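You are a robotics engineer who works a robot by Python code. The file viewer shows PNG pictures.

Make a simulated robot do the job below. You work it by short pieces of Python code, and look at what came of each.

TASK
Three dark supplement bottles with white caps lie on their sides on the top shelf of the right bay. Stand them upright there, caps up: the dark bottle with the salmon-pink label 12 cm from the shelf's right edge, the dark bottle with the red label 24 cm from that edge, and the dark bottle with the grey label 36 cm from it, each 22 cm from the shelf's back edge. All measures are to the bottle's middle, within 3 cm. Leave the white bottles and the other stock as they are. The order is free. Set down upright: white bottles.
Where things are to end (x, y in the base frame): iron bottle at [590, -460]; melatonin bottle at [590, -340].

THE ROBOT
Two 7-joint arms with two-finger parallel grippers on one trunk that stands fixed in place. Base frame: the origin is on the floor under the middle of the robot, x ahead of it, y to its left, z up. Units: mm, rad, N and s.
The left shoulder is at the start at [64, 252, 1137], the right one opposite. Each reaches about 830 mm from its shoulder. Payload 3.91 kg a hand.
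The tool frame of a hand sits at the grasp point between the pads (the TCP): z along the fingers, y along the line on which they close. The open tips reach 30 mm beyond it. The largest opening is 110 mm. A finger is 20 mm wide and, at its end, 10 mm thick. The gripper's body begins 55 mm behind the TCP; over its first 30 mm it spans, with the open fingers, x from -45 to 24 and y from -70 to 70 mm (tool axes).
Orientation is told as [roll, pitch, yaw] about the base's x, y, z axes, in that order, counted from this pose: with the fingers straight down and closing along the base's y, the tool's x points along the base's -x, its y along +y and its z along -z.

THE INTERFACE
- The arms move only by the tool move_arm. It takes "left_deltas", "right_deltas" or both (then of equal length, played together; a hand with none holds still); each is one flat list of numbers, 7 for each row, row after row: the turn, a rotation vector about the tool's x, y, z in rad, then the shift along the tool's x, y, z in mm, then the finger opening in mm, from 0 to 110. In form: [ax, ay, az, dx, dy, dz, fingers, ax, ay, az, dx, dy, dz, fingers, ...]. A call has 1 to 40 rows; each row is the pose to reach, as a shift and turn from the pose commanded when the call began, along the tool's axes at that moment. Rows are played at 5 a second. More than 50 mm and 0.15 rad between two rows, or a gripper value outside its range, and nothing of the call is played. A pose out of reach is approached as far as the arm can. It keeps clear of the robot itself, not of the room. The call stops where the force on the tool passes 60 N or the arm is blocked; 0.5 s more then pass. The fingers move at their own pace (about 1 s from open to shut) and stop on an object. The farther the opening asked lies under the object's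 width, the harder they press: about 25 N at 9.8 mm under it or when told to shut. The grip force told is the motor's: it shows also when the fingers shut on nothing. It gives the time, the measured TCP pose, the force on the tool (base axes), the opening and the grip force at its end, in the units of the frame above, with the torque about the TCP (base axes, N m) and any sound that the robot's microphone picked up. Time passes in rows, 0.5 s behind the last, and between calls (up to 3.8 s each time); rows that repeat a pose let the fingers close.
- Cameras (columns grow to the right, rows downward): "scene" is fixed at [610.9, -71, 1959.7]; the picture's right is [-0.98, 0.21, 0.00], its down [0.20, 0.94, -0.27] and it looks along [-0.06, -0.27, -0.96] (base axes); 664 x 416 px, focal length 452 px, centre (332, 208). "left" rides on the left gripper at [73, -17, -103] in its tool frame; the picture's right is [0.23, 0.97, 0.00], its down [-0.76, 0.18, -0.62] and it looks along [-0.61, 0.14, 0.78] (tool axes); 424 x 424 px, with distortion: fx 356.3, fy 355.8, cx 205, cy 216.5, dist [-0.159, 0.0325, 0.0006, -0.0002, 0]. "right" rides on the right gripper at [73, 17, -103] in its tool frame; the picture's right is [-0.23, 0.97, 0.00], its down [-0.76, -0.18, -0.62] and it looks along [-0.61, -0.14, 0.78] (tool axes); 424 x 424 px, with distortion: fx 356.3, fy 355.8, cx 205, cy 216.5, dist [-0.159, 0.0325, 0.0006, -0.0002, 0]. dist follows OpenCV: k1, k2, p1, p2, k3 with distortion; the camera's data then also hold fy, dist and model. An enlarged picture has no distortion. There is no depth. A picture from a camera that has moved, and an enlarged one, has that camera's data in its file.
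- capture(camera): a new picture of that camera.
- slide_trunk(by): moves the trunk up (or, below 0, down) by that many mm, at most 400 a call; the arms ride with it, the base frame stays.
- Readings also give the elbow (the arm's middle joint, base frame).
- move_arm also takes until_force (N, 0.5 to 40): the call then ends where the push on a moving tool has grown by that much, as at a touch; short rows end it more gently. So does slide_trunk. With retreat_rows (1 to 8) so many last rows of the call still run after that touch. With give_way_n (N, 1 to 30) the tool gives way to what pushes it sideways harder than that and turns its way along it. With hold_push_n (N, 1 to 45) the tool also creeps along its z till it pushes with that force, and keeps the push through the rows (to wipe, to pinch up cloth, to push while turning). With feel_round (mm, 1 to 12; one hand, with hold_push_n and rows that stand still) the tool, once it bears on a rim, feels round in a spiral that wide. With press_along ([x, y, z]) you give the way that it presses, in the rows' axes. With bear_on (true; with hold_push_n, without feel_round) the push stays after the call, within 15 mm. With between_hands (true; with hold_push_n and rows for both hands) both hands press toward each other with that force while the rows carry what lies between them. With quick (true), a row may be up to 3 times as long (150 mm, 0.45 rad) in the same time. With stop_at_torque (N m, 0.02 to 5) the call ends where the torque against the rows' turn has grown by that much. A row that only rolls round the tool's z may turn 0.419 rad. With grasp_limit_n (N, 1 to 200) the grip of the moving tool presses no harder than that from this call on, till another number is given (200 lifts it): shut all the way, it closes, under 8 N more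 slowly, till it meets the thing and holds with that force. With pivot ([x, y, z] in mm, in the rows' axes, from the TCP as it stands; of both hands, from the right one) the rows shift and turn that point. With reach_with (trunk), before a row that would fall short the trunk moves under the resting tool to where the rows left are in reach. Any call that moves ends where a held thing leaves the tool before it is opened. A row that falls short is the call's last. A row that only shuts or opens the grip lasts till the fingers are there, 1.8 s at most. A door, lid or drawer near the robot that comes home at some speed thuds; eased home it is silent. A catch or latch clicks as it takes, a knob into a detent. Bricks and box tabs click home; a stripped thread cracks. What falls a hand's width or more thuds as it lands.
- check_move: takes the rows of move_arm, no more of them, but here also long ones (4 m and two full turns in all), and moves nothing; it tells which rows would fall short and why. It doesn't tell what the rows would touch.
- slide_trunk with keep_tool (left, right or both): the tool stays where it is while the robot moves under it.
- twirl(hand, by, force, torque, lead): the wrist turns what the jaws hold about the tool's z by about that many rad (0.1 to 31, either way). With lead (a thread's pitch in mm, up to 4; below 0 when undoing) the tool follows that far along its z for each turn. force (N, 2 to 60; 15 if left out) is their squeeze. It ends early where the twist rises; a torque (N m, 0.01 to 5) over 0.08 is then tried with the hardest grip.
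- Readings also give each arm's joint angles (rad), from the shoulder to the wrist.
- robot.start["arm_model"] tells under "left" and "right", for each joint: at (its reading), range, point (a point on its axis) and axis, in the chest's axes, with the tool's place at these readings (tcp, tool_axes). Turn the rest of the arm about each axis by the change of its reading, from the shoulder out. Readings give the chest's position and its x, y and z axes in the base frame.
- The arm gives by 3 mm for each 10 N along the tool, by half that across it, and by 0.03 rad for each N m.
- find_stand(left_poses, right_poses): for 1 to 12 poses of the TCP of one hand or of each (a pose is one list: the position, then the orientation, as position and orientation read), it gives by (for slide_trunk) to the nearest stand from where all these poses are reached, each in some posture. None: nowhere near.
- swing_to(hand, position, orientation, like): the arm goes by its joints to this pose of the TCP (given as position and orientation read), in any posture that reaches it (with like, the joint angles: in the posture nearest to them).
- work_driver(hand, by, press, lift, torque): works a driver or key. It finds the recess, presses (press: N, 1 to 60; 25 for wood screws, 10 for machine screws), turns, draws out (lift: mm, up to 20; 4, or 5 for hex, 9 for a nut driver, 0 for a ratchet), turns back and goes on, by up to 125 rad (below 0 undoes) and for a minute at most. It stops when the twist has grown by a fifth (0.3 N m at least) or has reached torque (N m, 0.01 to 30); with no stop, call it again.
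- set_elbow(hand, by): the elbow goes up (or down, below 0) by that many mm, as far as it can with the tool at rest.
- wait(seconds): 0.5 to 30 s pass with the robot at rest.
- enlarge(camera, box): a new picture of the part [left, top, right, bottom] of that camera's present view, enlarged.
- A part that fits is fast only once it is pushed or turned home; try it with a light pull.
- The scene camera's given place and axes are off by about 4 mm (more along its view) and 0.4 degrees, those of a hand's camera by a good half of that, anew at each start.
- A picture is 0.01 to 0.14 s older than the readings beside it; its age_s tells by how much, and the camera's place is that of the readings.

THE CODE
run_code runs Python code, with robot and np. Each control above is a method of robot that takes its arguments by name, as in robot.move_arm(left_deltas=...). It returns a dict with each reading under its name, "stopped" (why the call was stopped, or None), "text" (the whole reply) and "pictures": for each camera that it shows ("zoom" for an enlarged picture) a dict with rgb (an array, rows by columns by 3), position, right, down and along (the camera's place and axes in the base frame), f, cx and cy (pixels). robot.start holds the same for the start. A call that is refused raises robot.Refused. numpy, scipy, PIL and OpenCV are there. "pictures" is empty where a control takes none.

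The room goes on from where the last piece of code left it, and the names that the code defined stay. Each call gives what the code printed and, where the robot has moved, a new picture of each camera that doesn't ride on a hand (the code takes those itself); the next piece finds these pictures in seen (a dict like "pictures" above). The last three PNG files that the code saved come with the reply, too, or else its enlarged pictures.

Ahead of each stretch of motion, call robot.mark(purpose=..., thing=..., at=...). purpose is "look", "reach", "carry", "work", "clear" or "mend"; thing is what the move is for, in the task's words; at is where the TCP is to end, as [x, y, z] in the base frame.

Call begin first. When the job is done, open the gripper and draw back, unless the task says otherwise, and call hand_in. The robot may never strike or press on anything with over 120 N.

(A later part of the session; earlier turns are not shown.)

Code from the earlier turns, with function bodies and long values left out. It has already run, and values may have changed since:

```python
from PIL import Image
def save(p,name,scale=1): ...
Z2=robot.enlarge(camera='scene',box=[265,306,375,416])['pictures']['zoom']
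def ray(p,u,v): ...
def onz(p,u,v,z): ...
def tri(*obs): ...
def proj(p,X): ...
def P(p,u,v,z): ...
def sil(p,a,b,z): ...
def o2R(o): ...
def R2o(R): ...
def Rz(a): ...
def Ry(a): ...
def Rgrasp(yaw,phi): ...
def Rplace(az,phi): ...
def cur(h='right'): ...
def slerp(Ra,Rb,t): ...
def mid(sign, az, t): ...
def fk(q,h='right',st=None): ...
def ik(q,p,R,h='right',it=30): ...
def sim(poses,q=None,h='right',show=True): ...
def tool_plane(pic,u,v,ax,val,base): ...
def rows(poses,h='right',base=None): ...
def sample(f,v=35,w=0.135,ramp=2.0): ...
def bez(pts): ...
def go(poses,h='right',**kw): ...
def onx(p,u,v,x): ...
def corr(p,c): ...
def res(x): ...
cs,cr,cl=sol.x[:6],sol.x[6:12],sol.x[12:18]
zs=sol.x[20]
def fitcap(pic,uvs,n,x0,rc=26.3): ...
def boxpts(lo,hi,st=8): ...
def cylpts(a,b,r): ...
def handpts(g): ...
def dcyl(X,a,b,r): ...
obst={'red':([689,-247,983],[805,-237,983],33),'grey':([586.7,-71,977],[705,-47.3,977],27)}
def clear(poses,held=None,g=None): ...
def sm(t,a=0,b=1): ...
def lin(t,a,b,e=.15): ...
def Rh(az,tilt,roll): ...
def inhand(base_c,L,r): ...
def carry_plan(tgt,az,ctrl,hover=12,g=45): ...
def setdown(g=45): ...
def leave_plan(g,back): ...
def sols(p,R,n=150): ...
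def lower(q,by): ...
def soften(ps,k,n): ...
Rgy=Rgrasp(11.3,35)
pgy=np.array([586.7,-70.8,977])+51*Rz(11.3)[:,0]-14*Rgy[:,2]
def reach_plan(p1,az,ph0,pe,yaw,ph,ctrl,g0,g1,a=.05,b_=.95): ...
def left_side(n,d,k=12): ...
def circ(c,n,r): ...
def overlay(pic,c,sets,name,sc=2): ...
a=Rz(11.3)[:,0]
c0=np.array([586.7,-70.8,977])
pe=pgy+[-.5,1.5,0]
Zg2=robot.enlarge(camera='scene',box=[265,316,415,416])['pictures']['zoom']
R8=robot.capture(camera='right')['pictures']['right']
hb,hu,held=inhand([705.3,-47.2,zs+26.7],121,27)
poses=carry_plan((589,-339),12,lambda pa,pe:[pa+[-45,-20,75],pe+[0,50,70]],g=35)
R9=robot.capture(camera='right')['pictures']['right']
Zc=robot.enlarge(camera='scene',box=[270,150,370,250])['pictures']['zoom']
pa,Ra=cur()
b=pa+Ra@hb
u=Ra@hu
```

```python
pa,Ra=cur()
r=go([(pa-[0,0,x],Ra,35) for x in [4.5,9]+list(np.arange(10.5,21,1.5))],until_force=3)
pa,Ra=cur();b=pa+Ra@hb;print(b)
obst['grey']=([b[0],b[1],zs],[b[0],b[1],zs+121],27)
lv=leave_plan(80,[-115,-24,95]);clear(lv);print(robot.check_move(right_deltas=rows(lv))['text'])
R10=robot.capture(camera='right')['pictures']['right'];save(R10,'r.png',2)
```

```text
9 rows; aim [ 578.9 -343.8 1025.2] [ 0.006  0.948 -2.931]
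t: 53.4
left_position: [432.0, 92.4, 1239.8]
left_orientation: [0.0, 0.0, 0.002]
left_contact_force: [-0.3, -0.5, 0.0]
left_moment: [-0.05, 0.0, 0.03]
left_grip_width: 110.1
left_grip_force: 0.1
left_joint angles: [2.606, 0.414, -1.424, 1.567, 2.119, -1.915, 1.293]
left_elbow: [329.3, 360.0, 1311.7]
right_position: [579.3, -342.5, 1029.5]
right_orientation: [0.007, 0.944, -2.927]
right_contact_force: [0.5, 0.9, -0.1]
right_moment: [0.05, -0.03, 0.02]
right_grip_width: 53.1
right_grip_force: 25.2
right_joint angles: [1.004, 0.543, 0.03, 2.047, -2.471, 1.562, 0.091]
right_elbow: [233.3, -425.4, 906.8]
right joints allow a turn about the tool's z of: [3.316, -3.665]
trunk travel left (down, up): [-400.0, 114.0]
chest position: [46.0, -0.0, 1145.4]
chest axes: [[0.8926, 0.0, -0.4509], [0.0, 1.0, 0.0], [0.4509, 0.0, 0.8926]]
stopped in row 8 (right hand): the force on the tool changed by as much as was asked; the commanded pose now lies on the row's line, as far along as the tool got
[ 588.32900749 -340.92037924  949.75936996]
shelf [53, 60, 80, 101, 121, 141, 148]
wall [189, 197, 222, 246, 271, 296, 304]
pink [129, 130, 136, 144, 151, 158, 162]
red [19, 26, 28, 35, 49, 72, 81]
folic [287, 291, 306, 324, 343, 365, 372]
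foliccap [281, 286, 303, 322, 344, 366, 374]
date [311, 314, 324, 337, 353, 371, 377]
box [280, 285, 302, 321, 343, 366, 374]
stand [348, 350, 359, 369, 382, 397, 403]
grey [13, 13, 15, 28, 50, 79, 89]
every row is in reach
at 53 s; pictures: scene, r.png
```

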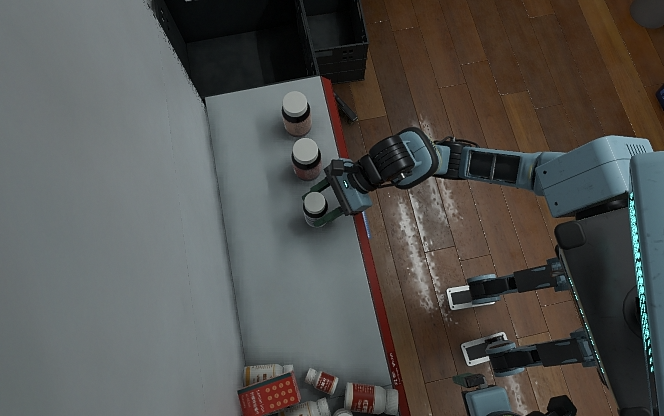

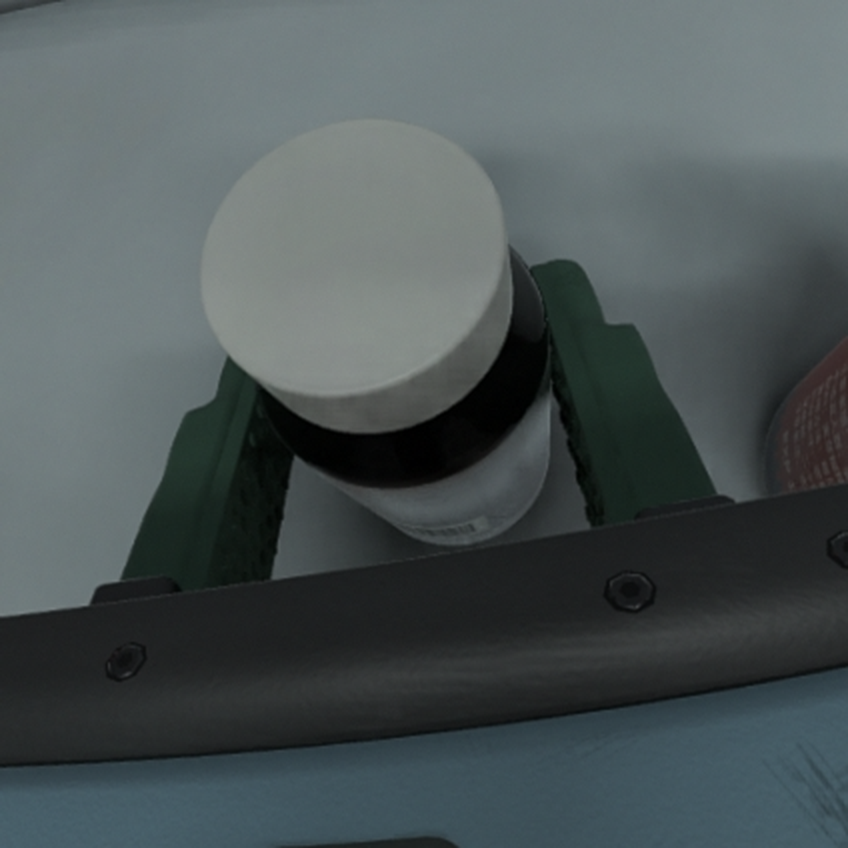

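```python
robot.mark(purpose='clear',thing='dark bottle with the grey label',at=[round(float(x)) for x in lv[-1][0]])
r=go(lv)
R11=robot.capture(camera='right')['pictures']['right'];save(R11,'r.png',2)
ZF=robot.enlarge(camera='scene',box=[180,60,400,240])['pictures']['zoom']
up=np.array([0,0,1.])
overlay(ZF,cs,[(circ(np.array([590,y,zs+h]),up,rr),'lime') for y,h,rr in [(-580,116,26.4),(-460,116,26.4),(-340,121,21.1)]],'a.png')
Z2b=robot.enlarge(camera='scene',box=[265,306,375,416])['pictures']['zoom']
Image.fromarray(np.vstack([Z2['rgb'],Z2b['rgb']]).astype(np.uint8)).save('b.png')
```

```text
7 rows; aim [ 464.3 -366.5 1124.5] [ 0.007  0.944 -2.927]
t: 55.6
left_position: [432.2, 92.2, 1239.7]
left_orientation: [0.0, 0.0, 0.002]
left_contact_force: [-0.4, -0.7, -0.1]
left_moment: [-0.01, -0.02, -0.03]
left_grip_width: 110.1
left_grip_force: 0.0
left_joint angles: [2.604, 0.414, -1.426, 1.567, 2.119, -1.915, 1.293]
left_elbow: [329.3, 360.0, 1311.7]
right_position: [464.0, -366.8, 1124.2]
right_orientation: [0.007, 0.947, -2.929]
right_contact_force: [0.1, 0.7, -0.6]
right_moment: [-0.01, -0.01, 0.01]
right_grip_width: 80.1
right_grip_force: 0.1
right_joint angles: [0.988, 0.935, 0.206, 2.34, -2.033, 1.693, 0.401]
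right_elbow: [186.8, -526.9, 985.7]
right joints allow a turn about the tool's z of: [2.793, -3.491]
trunk travel left (down, up): [-400.0, 114.0]
chest position: [46.1, -0.1, 1145.6]
chest axes: [[0.8927, 0.0, -0.4507], [0.0, 1.0, 0.0001], [0.4507, -0.0001, 0.8927]]
at 56 s; pictures: scene, r.png, a.png, b.png
```

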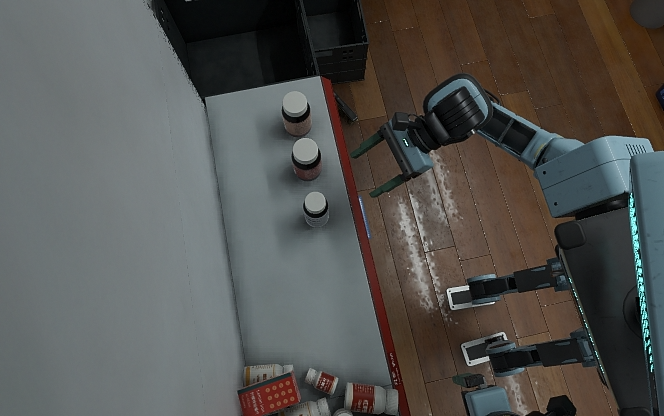

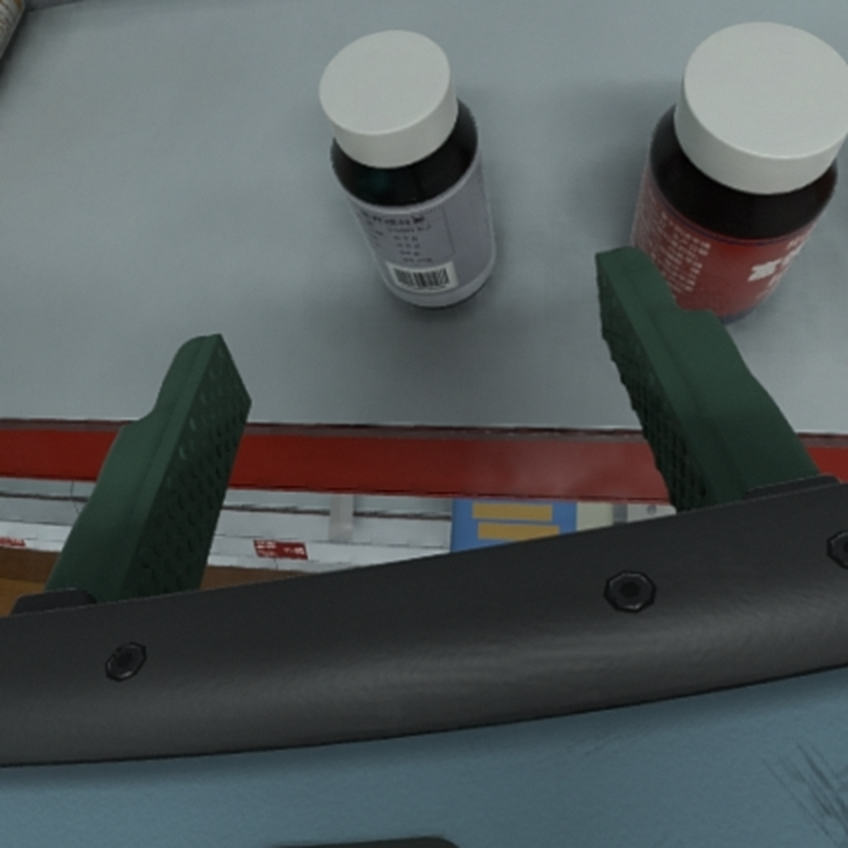

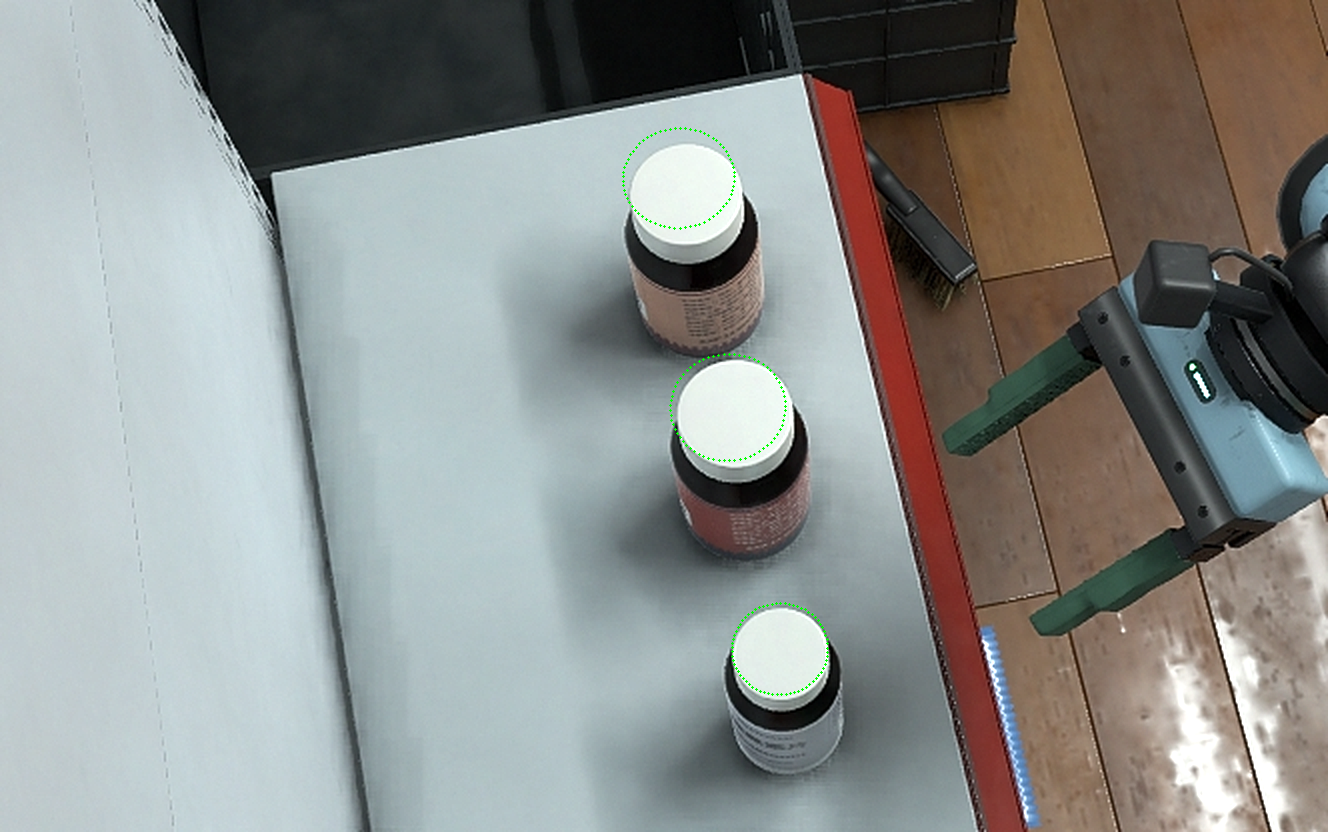

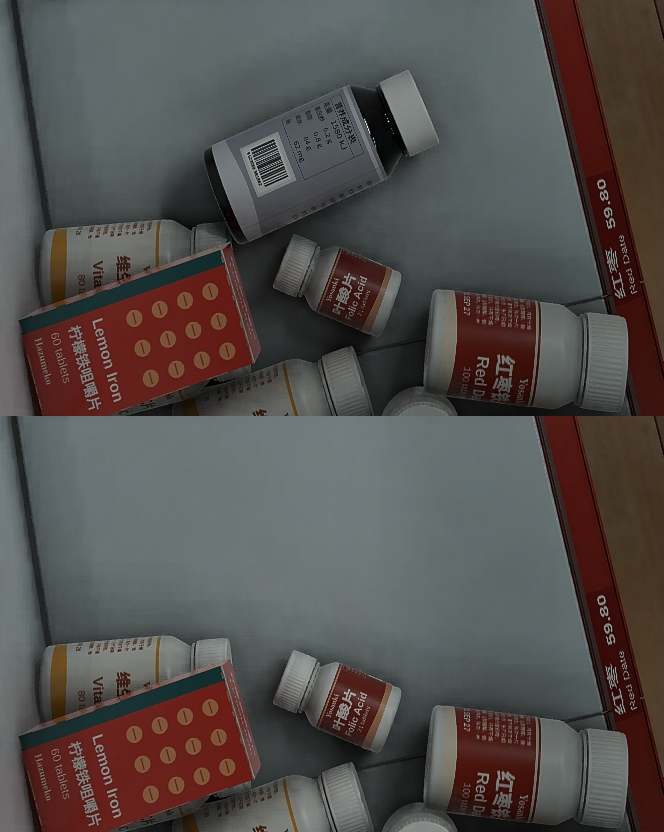

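```python
F=corr(ZF,cs);c=P(F,272,174,zs);print('back right corner',c.round())
for n,uv,h in [('pink',(686,194),116),('red',(735,413),116),('grey',(781,654),121)]:
    X=P(F,*uv,zs+h);print(n,X[:2].round(),'from right',round(X[1]-c[1]),'from back',round(c[0]-X[0]))
```

```text
back right corner [ 800. -695.  950.]
pink [ 588. -571.] from right 124 from back 212
red [ 588. -456.] from right 238 from back 213
grey [ 590. -338.] from right 357 from back 210
at 56 s; pictures: none, as the robot has not moved
```

Request:
hand_in()

```text
Handed in.
```

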